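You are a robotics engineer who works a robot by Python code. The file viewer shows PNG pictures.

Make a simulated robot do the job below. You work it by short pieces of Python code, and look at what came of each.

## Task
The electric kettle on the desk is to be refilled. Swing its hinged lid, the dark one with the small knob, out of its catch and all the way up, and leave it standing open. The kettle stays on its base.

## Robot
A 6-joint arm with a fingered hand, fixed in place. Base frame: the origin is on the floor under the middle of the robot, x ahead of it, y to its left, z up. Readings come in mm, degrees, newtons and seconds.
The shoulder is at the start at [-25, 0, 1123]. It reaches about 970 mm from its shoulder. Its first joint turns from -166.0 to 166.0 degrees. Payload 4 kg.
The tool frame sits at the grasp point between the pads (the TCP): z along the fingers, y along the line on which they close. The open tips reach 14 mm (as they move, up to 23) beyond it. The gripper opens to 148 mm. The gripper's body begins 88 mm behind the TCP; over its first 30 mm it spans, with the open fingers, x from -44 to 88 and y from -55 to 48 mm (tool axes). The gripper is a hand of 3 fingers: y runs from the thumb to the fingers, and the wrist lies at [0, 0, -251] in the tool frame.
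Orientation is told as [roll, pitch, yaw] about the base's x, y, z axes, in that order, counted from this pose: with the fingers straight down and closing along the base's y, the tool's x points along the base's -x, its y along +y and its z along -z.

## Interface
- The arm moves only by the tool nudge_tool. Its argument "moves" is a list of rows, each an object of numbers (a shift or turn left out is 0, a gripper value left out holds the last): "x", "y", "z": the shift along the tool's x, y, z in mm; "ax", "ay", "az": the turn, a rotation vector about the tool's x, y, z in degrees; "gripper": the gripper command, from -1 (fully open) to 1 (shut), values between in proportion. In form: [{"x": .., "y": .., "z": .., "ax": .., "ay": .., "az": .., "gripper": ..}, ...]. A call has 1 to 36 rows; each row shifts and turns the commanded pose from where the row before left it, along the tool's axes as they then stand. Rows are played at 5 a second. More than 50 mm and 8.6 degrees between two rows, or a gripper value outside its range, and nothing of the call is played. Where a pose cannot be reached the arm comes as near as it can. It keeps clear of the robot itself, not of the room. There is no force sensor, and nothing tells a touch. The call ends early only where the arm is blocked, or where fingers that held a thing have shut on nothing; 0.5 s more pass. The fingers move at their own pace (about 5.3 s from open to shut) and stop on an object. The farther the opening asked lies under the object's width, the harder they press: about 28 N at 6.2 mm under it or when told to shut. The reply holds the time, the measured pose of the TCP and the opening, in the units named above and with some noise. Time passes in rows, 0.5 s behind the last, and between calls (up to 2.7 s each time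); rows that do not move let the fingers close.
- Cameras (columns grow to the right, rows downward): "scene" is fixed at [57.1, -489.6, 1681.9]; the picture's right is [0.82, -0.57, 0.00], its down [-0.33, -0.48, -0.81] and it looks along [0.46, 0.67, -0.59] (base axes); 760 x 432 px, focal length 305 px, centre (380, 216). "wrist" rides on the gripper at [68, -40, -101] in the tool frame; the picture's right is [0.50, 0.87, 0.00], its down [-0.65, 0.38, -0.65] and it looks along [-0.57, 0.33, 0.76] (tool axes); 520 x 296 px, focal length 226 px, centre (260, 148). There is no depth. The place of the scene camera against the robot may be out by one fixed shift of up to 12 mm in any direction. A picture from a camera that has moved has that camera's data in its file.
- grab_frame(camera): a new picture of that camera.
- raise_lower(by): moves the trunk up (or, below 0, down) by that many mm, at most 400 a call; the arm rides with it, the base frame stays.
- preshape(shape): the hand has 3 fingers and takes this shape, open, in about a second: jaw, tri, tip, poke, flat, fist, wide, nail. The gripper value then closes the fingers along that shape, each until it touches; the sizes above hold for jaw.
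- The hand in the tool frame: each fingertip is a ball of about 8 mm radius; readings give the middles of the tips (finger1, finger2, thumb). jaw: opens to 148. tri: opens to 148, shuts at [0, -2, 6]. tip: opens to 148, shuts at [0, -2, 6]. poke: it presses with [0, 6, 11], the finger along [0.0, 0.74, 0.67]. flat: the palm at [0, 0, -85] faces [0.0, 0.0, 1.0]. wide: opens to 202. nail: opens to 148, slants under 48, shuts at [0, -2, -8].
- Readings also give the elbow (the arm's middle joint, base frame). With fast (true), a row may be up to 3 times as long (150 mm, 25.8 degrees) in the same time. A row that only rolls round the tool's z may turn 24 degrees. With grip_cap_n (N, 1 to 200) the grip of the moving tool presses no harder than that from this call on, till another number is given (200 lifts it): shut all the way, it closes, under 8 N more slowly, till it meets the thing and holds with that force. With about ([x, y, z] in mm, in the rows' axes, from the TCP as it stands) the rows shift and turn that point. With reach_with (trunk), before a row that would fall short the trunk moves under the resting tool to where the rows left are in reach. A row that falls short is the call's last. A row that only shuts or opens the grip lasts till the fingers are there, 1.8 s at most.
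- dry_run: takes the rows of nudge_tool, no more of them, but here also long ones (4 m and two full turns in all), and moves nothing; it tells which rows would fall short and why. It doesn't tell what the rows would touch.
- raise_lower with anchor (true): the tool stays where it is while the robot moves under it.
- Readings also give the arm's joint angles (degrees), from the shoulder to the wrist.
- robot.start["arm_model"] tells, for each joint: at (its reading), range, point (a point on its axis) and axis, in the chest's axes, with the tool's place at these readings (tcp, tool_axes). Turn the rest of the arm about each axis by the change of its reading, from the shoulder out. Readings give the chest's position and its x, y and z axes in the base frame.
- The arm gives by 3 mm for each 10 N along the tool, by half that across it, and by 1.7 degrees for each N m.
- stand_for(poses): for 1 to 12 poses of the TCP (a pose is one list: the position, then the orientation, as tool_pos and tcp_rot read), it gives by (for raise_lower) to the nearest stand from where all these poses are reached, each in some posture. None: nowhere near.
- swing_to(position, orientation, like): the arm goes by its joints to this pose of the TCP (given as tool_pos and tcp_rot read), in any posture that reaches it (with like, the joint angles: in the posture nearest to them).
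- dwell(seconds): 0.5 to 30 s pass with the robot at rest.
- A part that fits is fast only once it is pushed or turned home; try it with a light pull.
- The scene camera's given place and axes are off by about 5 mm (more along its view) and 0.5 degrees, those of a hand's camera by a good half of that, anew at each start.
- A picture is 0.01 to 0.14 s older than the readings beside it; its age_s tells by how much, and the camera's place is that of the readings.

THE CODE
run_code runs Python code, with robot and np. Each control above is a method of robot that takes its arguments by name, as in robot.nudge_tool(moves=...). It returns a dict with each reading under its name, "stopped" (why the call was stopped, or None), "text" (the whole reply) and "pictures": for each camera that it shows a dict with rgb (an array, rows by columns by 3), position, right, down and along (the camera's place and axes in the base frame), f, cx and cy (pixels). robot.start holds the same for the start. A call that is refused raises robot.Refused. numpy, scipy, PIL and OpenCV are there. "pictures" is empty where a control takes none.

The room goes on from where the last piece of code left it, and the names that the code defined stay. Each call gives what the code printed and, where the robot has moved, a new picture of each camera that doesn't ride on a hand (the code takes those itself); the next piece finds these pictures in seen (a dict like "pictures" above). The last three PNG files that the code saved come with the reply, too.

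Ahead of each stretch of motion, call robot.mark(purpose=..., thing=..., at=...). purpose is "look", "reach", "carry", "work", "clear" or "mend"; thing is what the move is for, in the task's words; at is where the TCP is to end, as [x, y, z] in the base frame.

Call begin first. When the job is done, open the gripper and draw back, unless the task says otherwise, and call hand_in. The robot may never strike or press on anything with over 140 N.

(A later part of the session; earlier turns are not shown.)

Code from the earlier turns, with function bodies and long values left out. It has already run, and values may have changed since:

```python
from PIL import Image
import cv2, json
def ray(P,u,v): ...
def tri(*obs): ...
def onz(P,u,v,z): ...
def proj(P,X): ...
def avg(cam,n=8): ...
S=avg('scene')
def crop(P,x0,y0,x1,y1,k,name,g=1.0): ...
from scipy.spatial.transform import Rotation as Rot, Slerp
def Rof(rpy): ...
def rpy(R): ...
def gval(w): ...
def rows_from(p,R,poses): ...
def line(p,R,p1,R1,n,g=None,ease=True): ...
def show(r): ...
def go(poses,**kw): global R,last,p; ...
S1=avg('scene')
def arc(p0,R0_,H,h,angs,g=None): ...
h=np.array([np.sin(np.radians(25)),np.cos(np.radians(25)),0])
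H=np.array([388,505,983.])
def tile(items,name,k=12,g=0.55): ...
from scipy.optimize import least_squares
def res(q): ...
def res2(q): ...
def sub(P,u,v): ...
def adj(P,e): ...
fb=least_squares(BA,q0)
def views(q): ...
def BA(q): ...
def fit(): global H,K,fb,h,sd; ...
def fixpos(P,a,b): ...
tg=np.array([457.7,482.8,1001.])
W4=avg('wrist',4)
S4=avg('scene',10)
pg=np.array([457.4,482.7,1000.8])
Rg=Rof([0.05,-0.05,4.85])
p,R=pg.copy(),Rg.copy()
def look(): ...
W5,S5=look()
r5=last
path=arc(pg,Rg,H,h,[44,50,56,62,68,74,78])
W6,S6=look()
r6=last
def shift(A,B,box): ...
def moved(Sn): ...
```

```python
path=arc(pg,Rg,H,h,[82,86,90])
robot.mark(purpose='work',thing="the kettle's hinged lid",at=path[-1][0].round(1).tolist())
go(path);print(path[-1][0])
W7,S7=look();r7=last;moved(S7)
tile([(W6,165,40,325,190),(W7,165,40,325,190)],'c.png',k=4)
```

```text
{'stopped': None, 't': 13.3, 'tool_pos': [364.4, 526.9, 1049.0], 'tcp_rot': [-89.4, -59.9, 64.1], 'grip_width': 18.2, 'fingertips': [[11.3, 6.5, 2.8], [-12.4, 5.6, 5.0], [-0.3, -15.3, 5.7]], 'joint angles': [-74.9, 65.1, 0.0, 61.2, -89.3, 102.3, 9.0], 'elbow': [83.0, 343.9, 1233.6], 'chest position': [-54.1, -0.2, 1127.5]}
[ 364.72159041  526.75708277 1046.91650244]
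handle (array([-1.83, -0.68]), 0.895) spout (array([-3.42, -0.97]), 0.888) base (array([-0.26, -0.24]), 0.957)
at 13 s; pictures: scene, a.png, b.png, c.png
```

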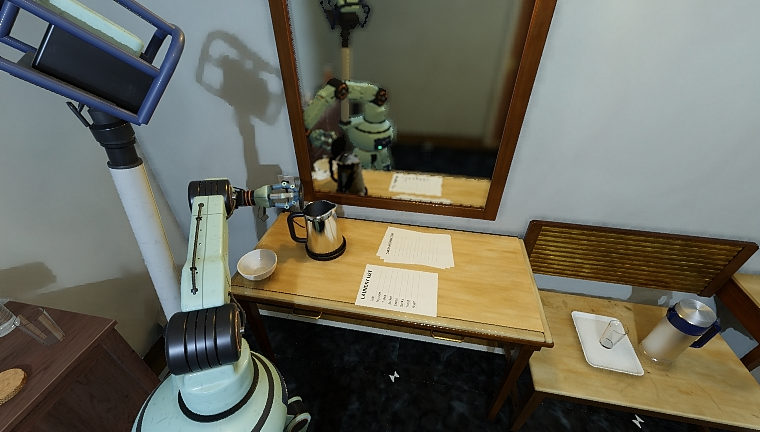

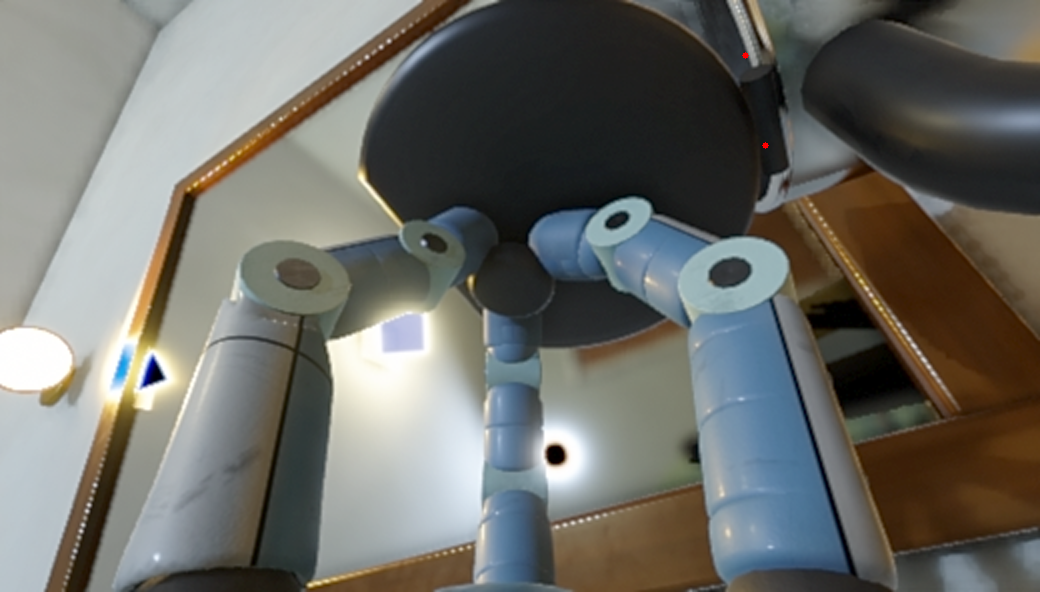

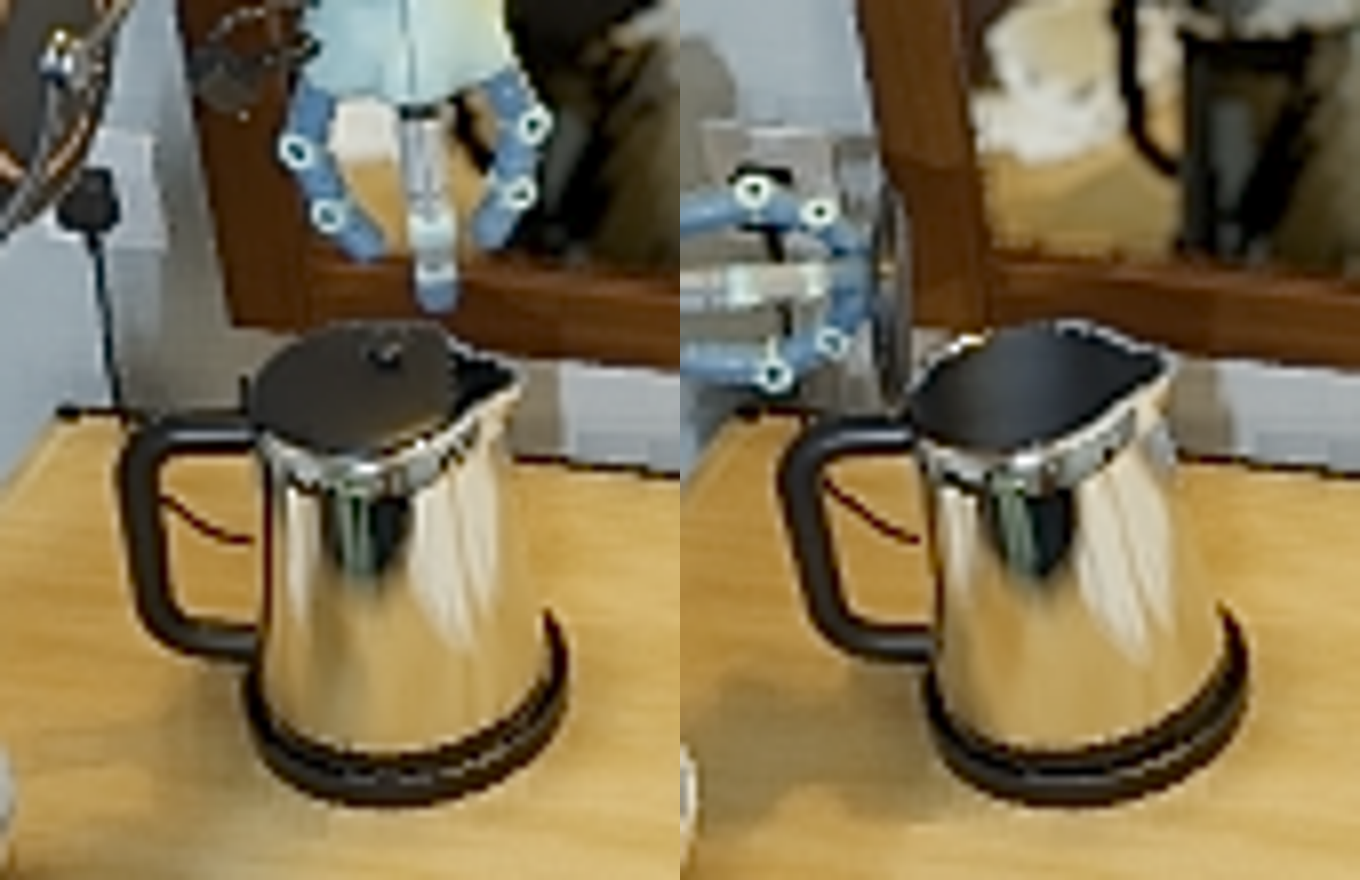

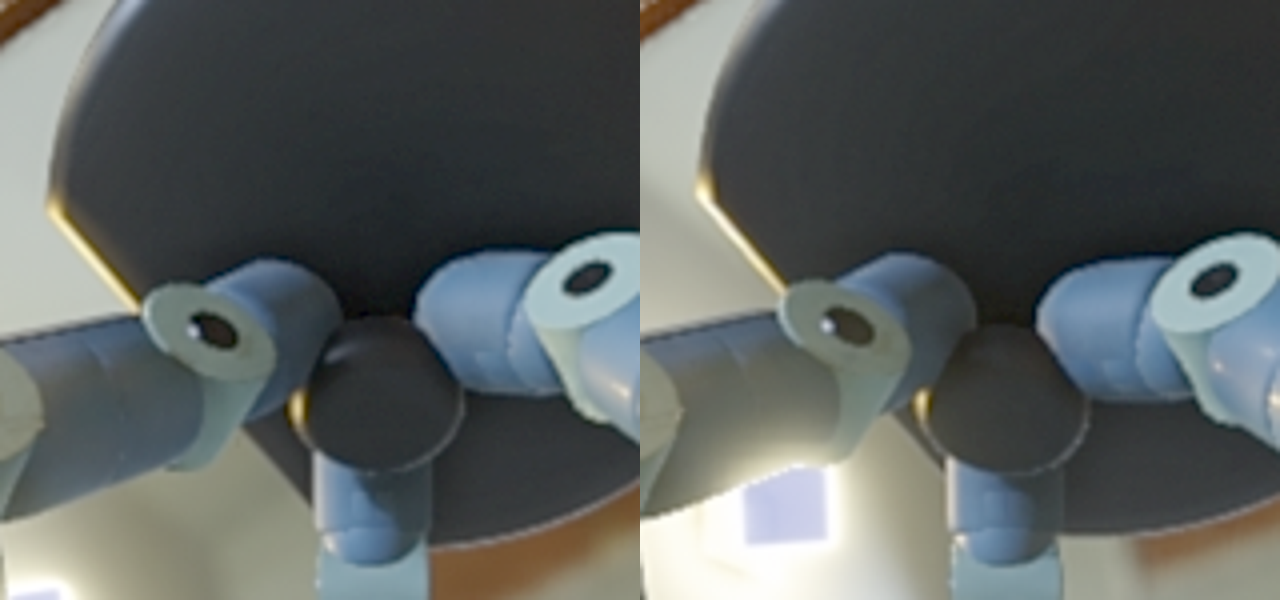

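```python
path=arc(pg,Rg,H,h,[87,84,81.5,79.8,78.5])
robot.mark(purpose='mend',thing="the kettle, flat on its base again",at=path[-1][0].round(1).tolist())
go(path);print(path[-1][0])
W8,S8=look();r8=last;moved(S8)
tile([(W6,165,40,325,190),(W8,165,40,325,190)],'c.png',k=4)
```

```text
{'stopped': None, 't': 14.8, 'tool_pos': [378.7, 518.4, 1051.6], 'tcp_rot': [-68.2, -58.1, 46.1], 'grip_width': 18.8, 'fingertips': [[12.5, 7.0, 2.8], [-12.4, 6.5, 3.7], [-0.3, -13.5, 4.3]], 'joint angles': [-73.6, 58.8, 0.0, 64.7, -81.8, 94.4, 7.4], 'elbow': [91.3, 324.3, 1270.0], 'chest position': [-53.8, -0.0, 1127.5]}
[ 378.62417807  520.14812759 1051.05579028]
handle (array([-0.12, -0.12]), 0.991) spout (array([-0.07,  0.16]), 0.957) base (array([-0.01,  0.08]), 0.992)
at 15 s; pictures: scene, a.png, b.png, c.png
```

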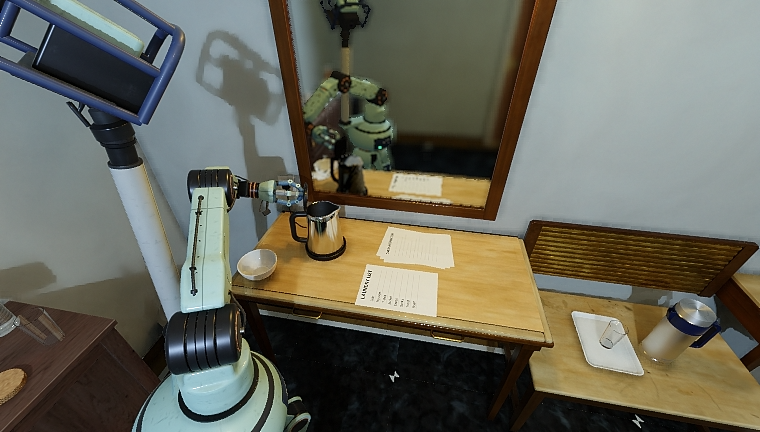

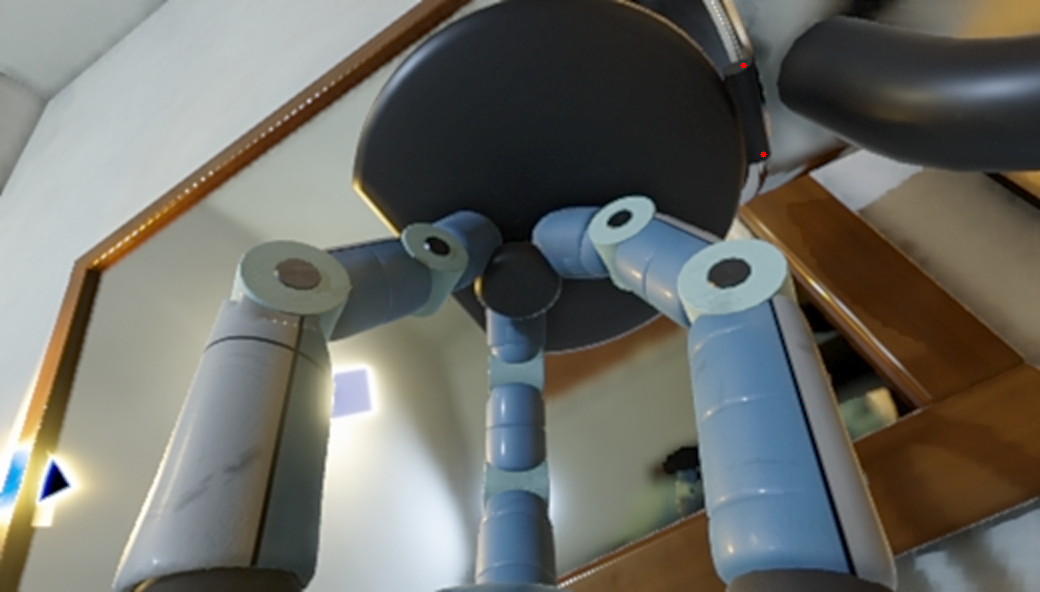

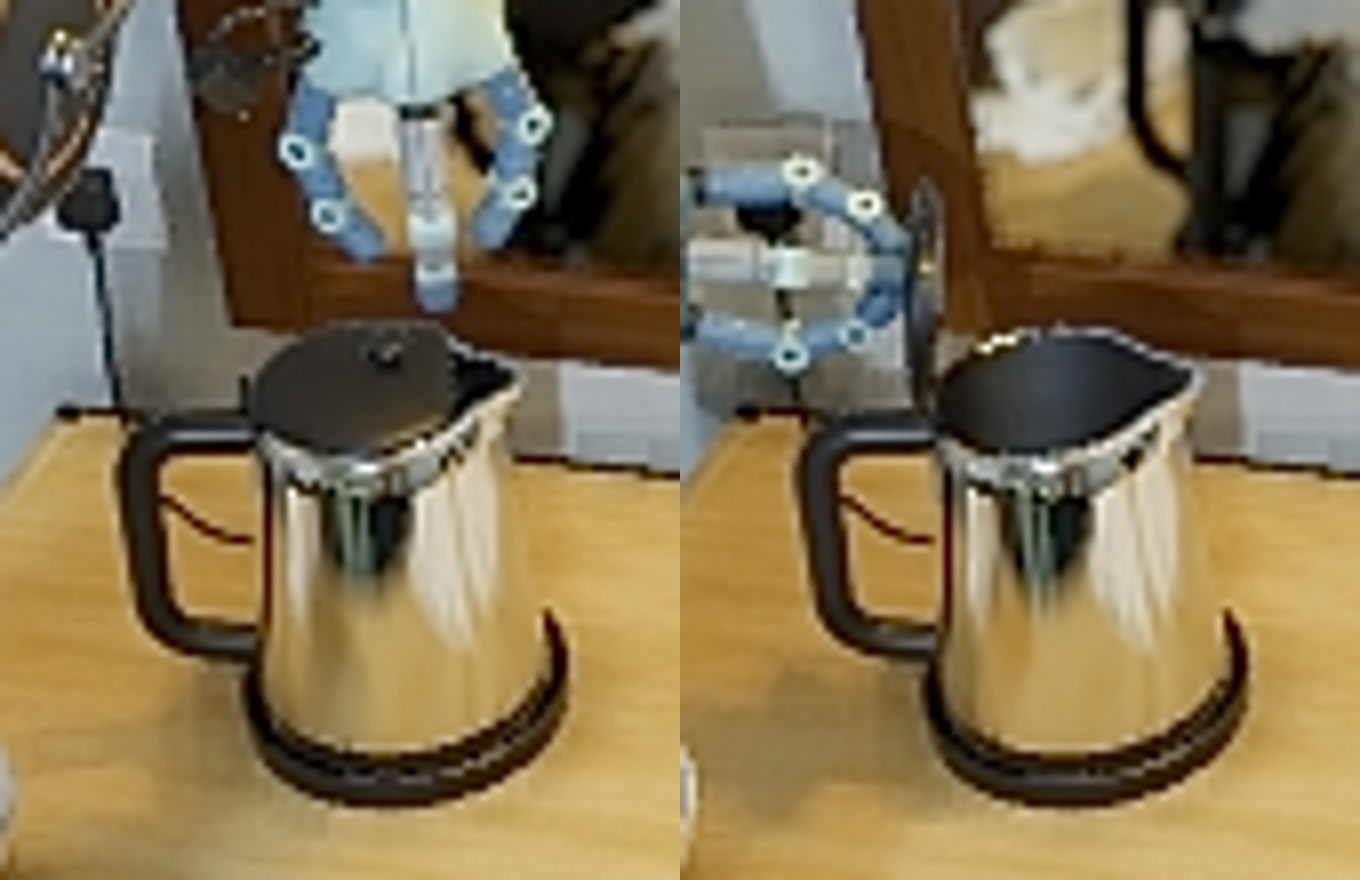

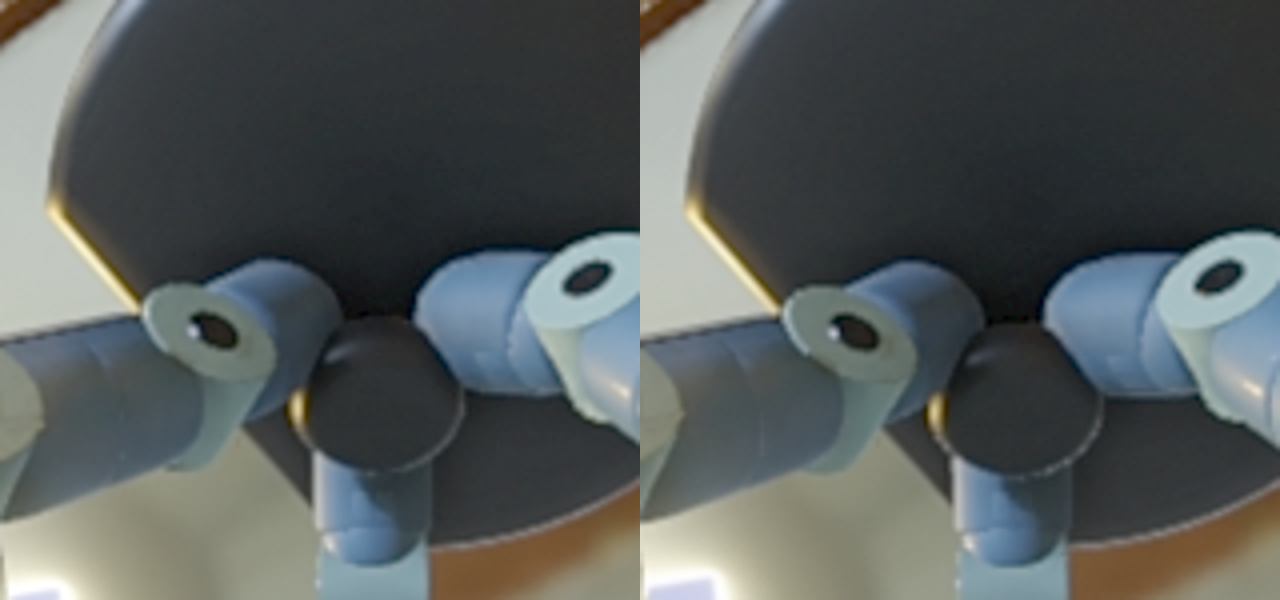

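```python
q=fb.x;Cc=np.array([q[6],q[7],q[8]]);rr=q[9];Vs=views(q)
corner=onz(Vs[2],170+162/5,294/5,q[8]);print(corner)
def rot(X,O,a): return O+(np.asarray(X)-O)@Rot.from_rotvec(-np.radians(a)*h).as_matrix().T
Pv=np.array([q[6],q[7],782])-75*sd
for name,Wn,r,ob in (('40',W5,r5,[(354,186),(735,66),(754,154)]),('78',W6,r6,[(355,183),(737,66),(757,153)]),('90',W7,r7,[(361,173),(757,73),(775,170)]),('78.5',W8,r8,[(355,183),(740,67),(760,157)])):
    V=adj(fixpos(Wn,r['tool_pos'],r['tcp_rot']),q[:6])
    def rs(x):
        X=np.array([rot(corner,H,x[0]),H-13.8*h,H+13.8*h]);X=rot(X,Pv,x[1])+x[2:5]
        return np.r_[(proj(V,X)-np.array(ob)/2).ravel()/0.7,x[2:5]/1.0]
    f=least_squares(rs,[80,0,0,0,0]);print(name,f.x.round(1),f.cost.round(1))
tile([(S6,295,175,325,220),(S7,295,175,325,220),(S8,295,175,325,220)],'a.png',k=14,g=0.6)
for a in (75,80,85,90): print(a,proj(S,rot(Cc+48*sd,H,a))-proj(S,H))
```

```text
[468.18149165 436.05099192 975.69626706]
40 [42.2  0.2 -0.6 -1.6  2.2] 7.5
78 [76.7  1.1 -0.3 -0.8  2.3] 6.3
90 [76.4  4.9 -0.8 -1.7  2.8] 8.0
78.5 [76.5  1.2 -0.9 -2.1  2.7] 8.4
75 [  2.8024302  -23.24198202]
80 [  0.26199196 -23.44775581]
85 [ -2.28934329 -23.46615484]
90 [ -4.82906746 -23.2961568 ]
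at 15 s; pictures: a.png
```

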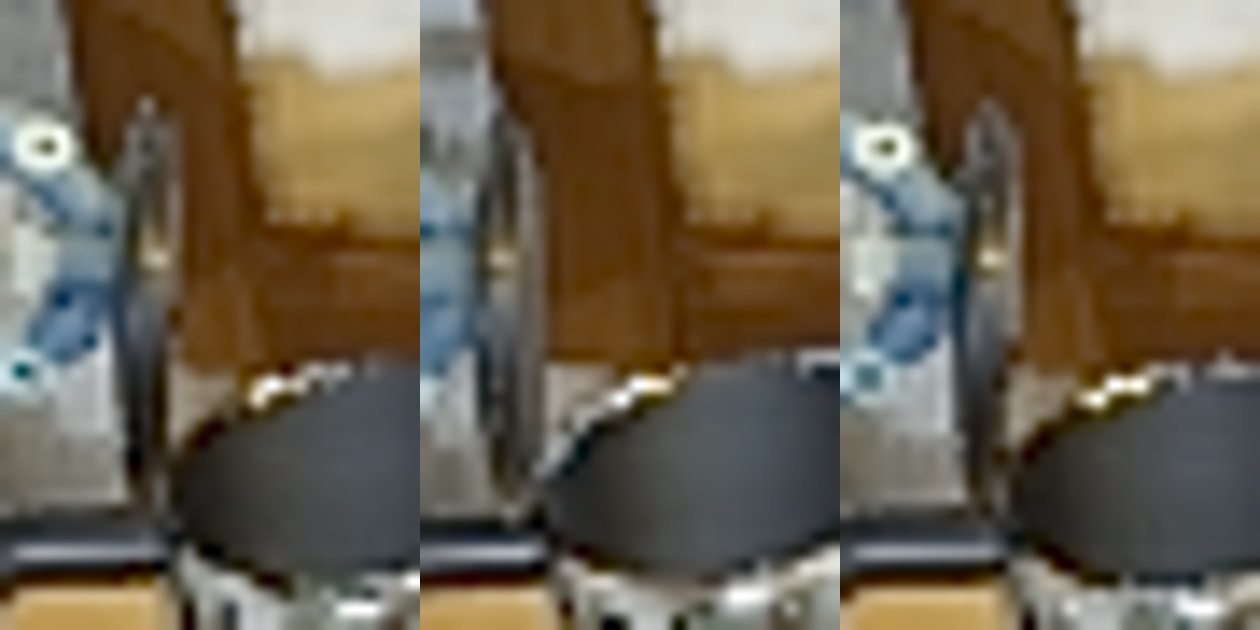

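```python
robot.mark(purpose='clear',thing="the small knob of the kettle's lid",at=p.round(1).tolist())
go([(p,R,gval(52))])
W9,S9=look();moved(S9)
```

```text
{'stopped': None, 't': 16.0, 'tool_pos': [378.3, 518.6, 1052.5], 'tcp_rot': [-67.9, -57.8, 45.9], 'grip_width': 51.1, 'fingertips': [[30.1, 16.1, 6.0], [-29.9, 16.8, 6.1], [-0.2, -34.0, 6.3]], 'joint angles': [-73.7, 58.8, 0.0, 64.6, -81.6, 94.4, 7.1], 'elbow': [92.6, 325.9, 1270.8], 'chest position': [-54.1, 0.1, 1127.5]}
handle (array([-0.09, -0.11]), 0.992) spout (array([-0.08,  0.16]), 0.954) base (array([-0.01,  0.07]), 0.99)
at 16 s; pictures: scene, a.png, b.png
```

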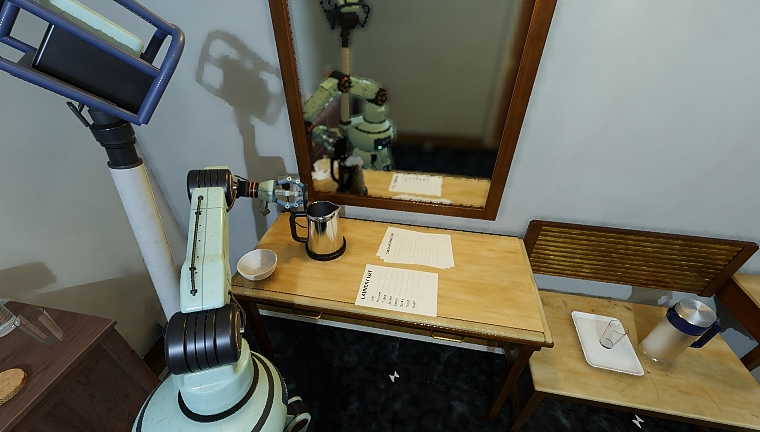

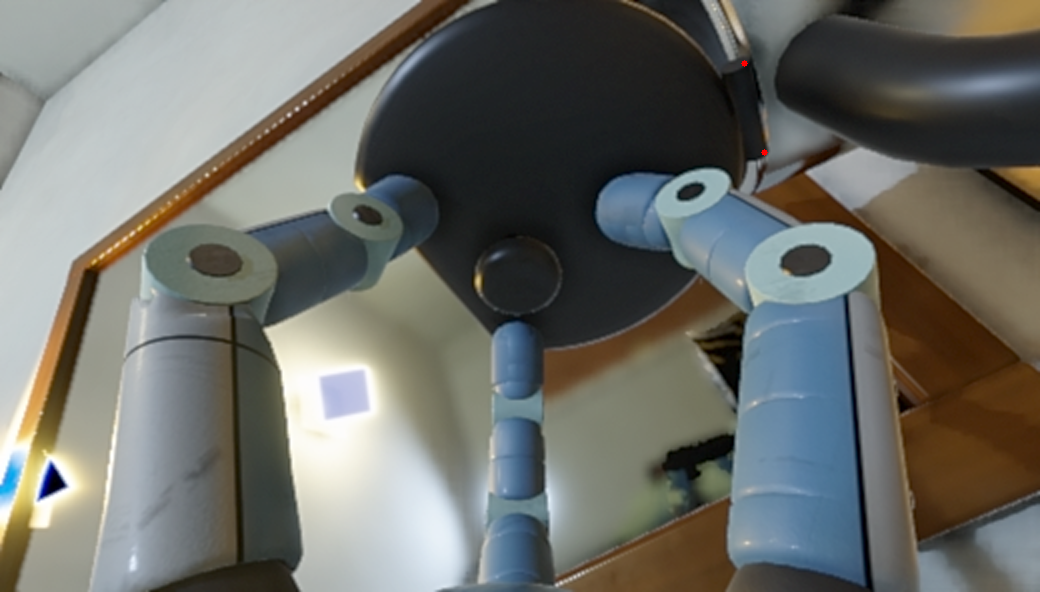

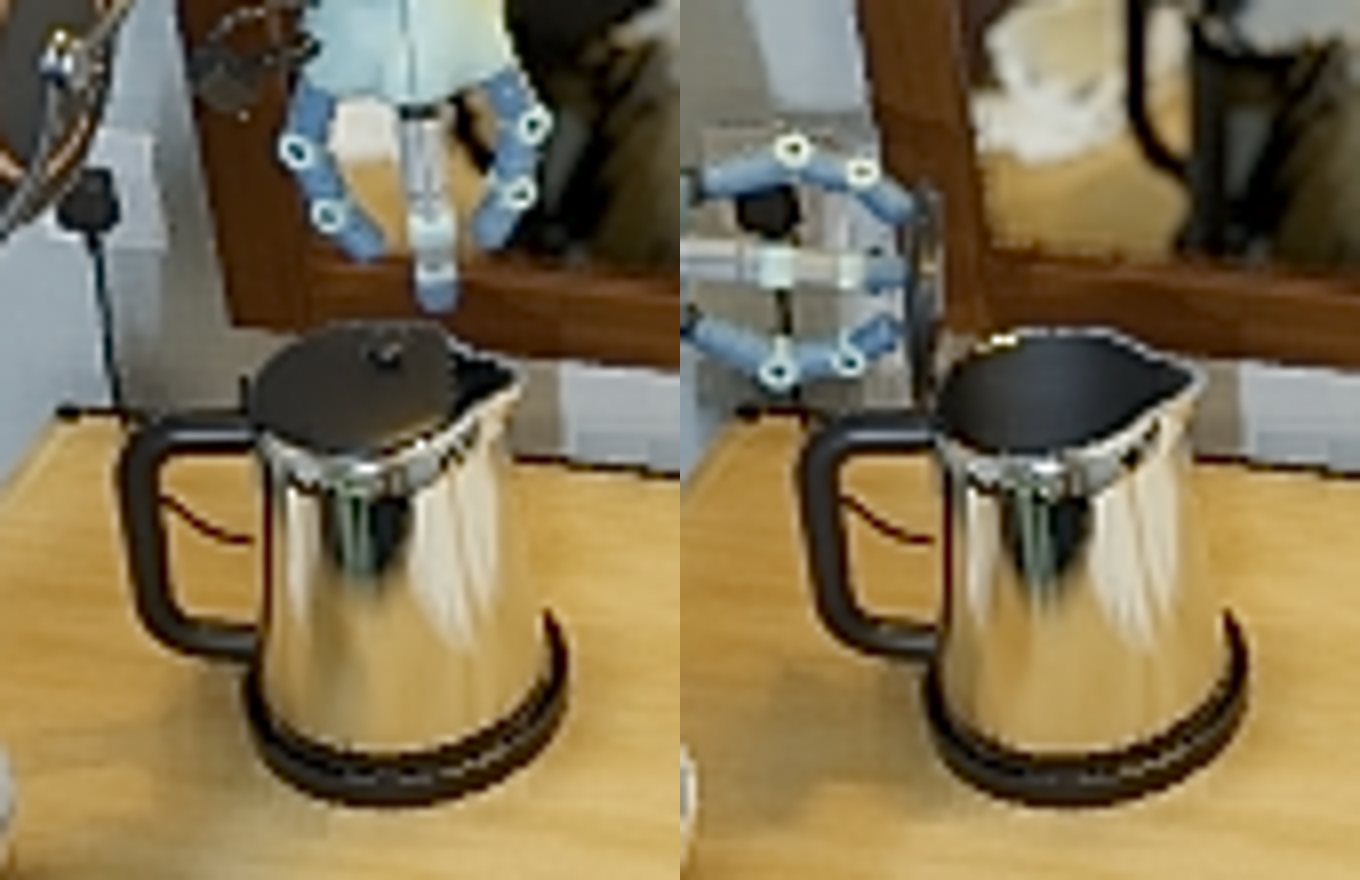

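```python
z=R[:,2];up=np.array([0,0,1.])
path=[(p-z*d+up*u,R,gval(w)) for d,u,w in [(8,0,52),(22,0,60),(42,6,80),(62,16,100),(80,28,120),(95,39,140),(105,47,148),(110,50,148)]]
d=robot.dry_run(moves=rows_from(p,R,path))['text'];print(d)
if d.startswith('every row'):
    robot.mark(purpose='clear',thing="the kettle's open lid",at=path[-1][0].round(1).tolist())
    go(path)
    W10,S10=look();moved(S10)
    tile([(S8,295,175,325,220),(S9,295,175,325,220),(S10,295,175,325,220)],'c.png',k=14,g=0.6)
```

```text
every row is in reach
fingertips at the last pose, as now bent (base frame): [[280.0, 566.0, 1089.0], [302.0, 589.0, 1140.0], [277.0, 535.0, 1139.0]]
{'stopped': None, 't': 18.0, 'tool_pos': [279.6, 566.7, 1123.6], 'tcp_rot': [-67.9, -57.8, 45.9], 'grip_width': 147.1, 'fingertips': [[70.7, 41.3, 6.8], [-71.2, 41.2, 5.7], [-0.4, -82.0, 6.0]], 'joint angles': [-83.6, 59.1, 0.0, 53.7, -78.4, 104.8, -1.8], 'elbow': [34.9, 339.3, 1279.5], 'chest position': [-54.1, 0.2, 1127.5]}
handle (array([-0.07, -0.12]), 0.992) spout (array([-0.08,  0.16]), 0.954) base (array([-0.02,  0.08]), 0.989)
at 18 s; pictures: scene, a.png, b.png, c.png
```

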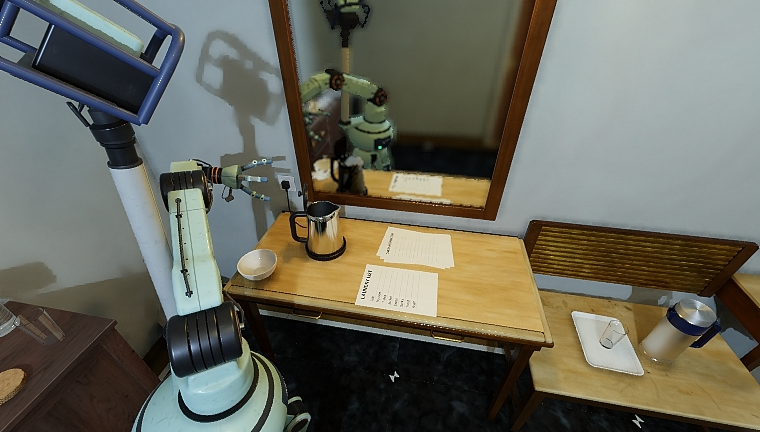

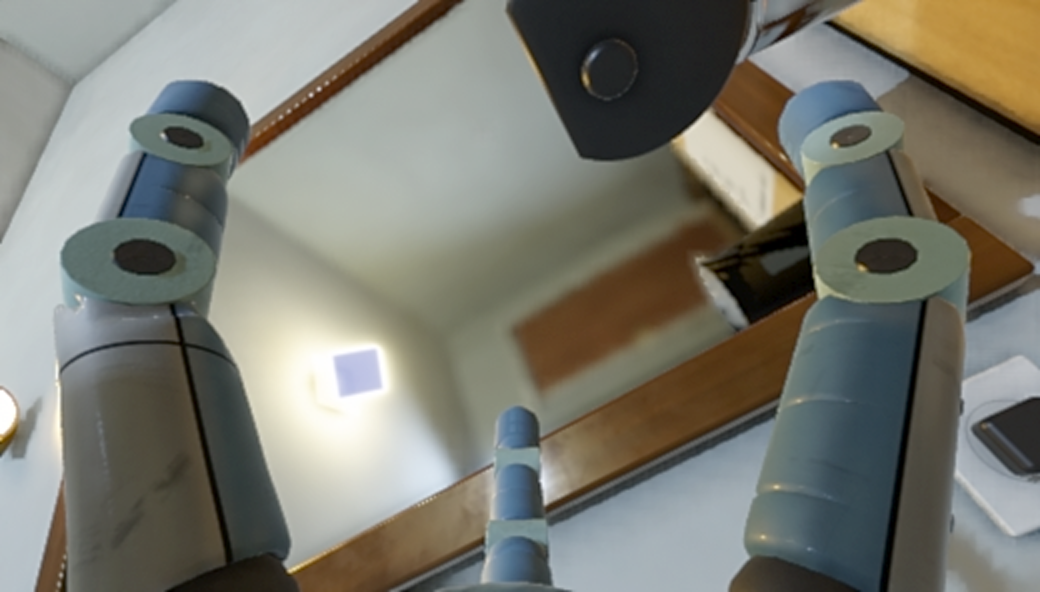

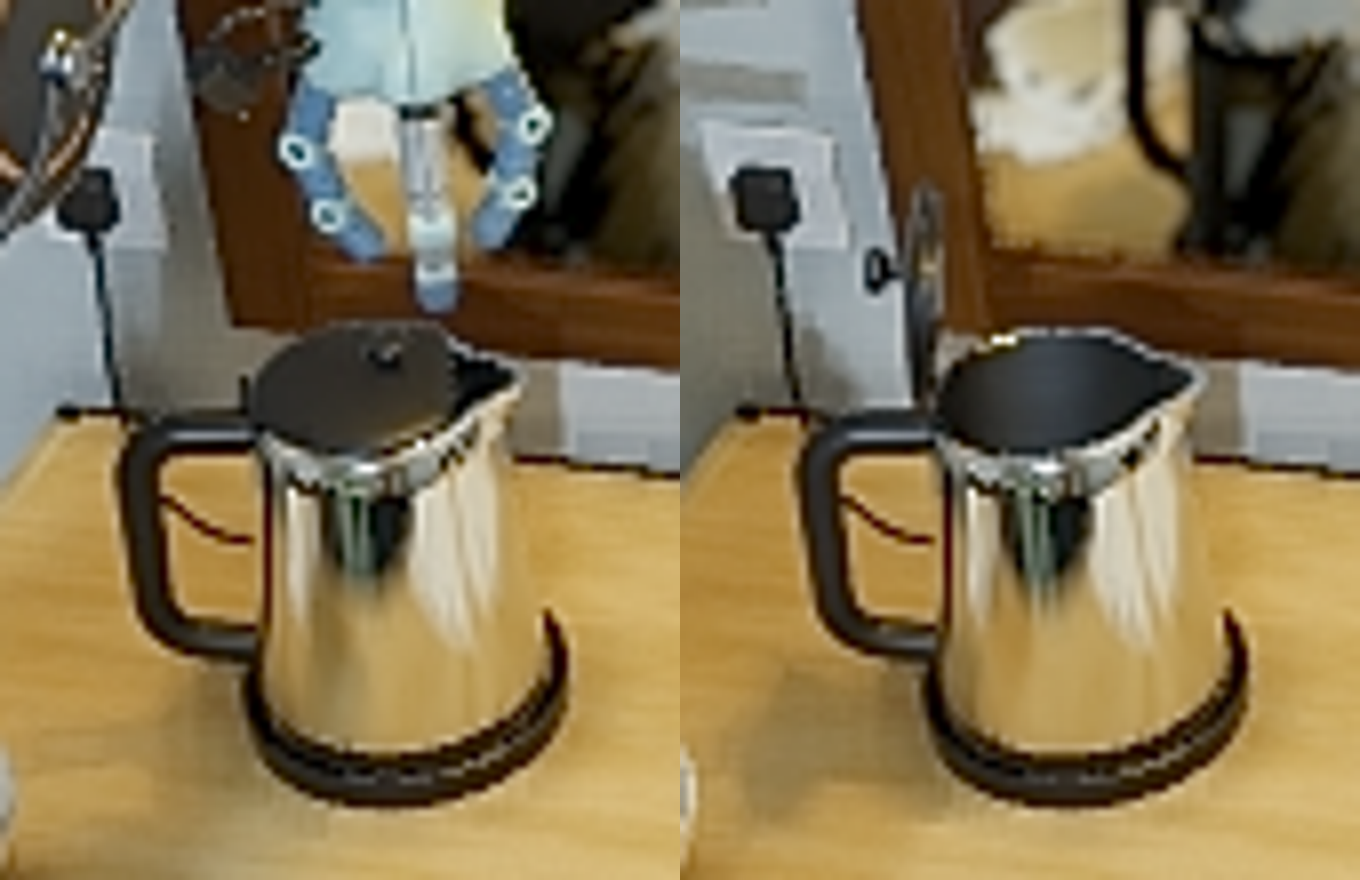

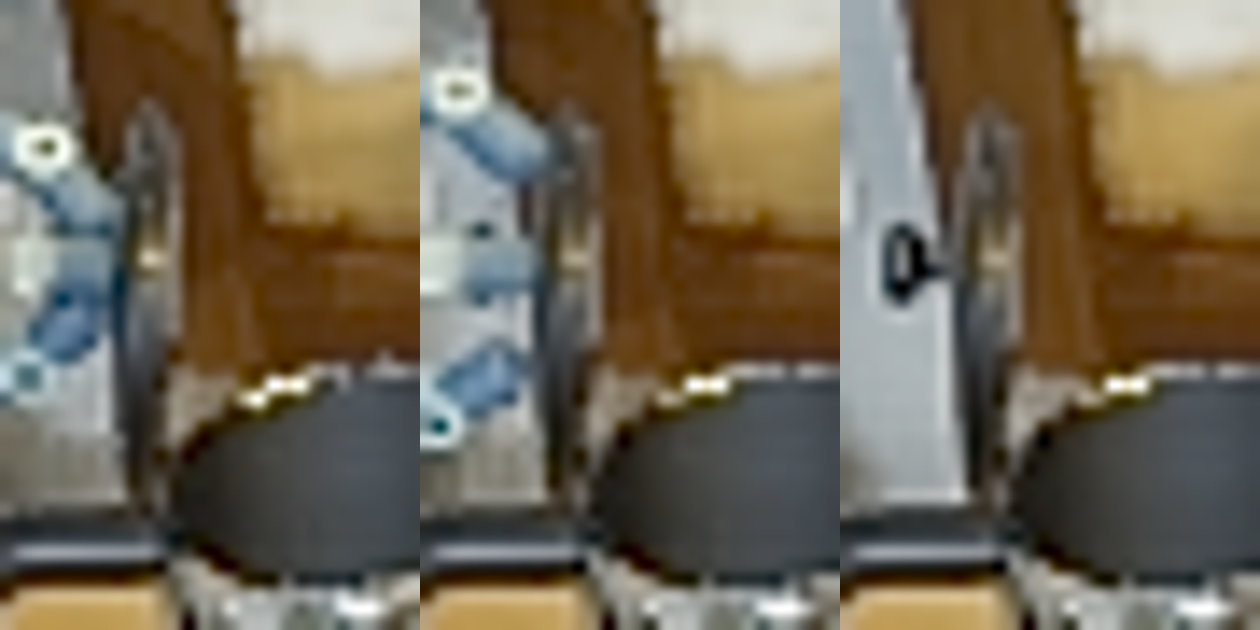

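Request:
hand_in()

```text
Handed in.
```

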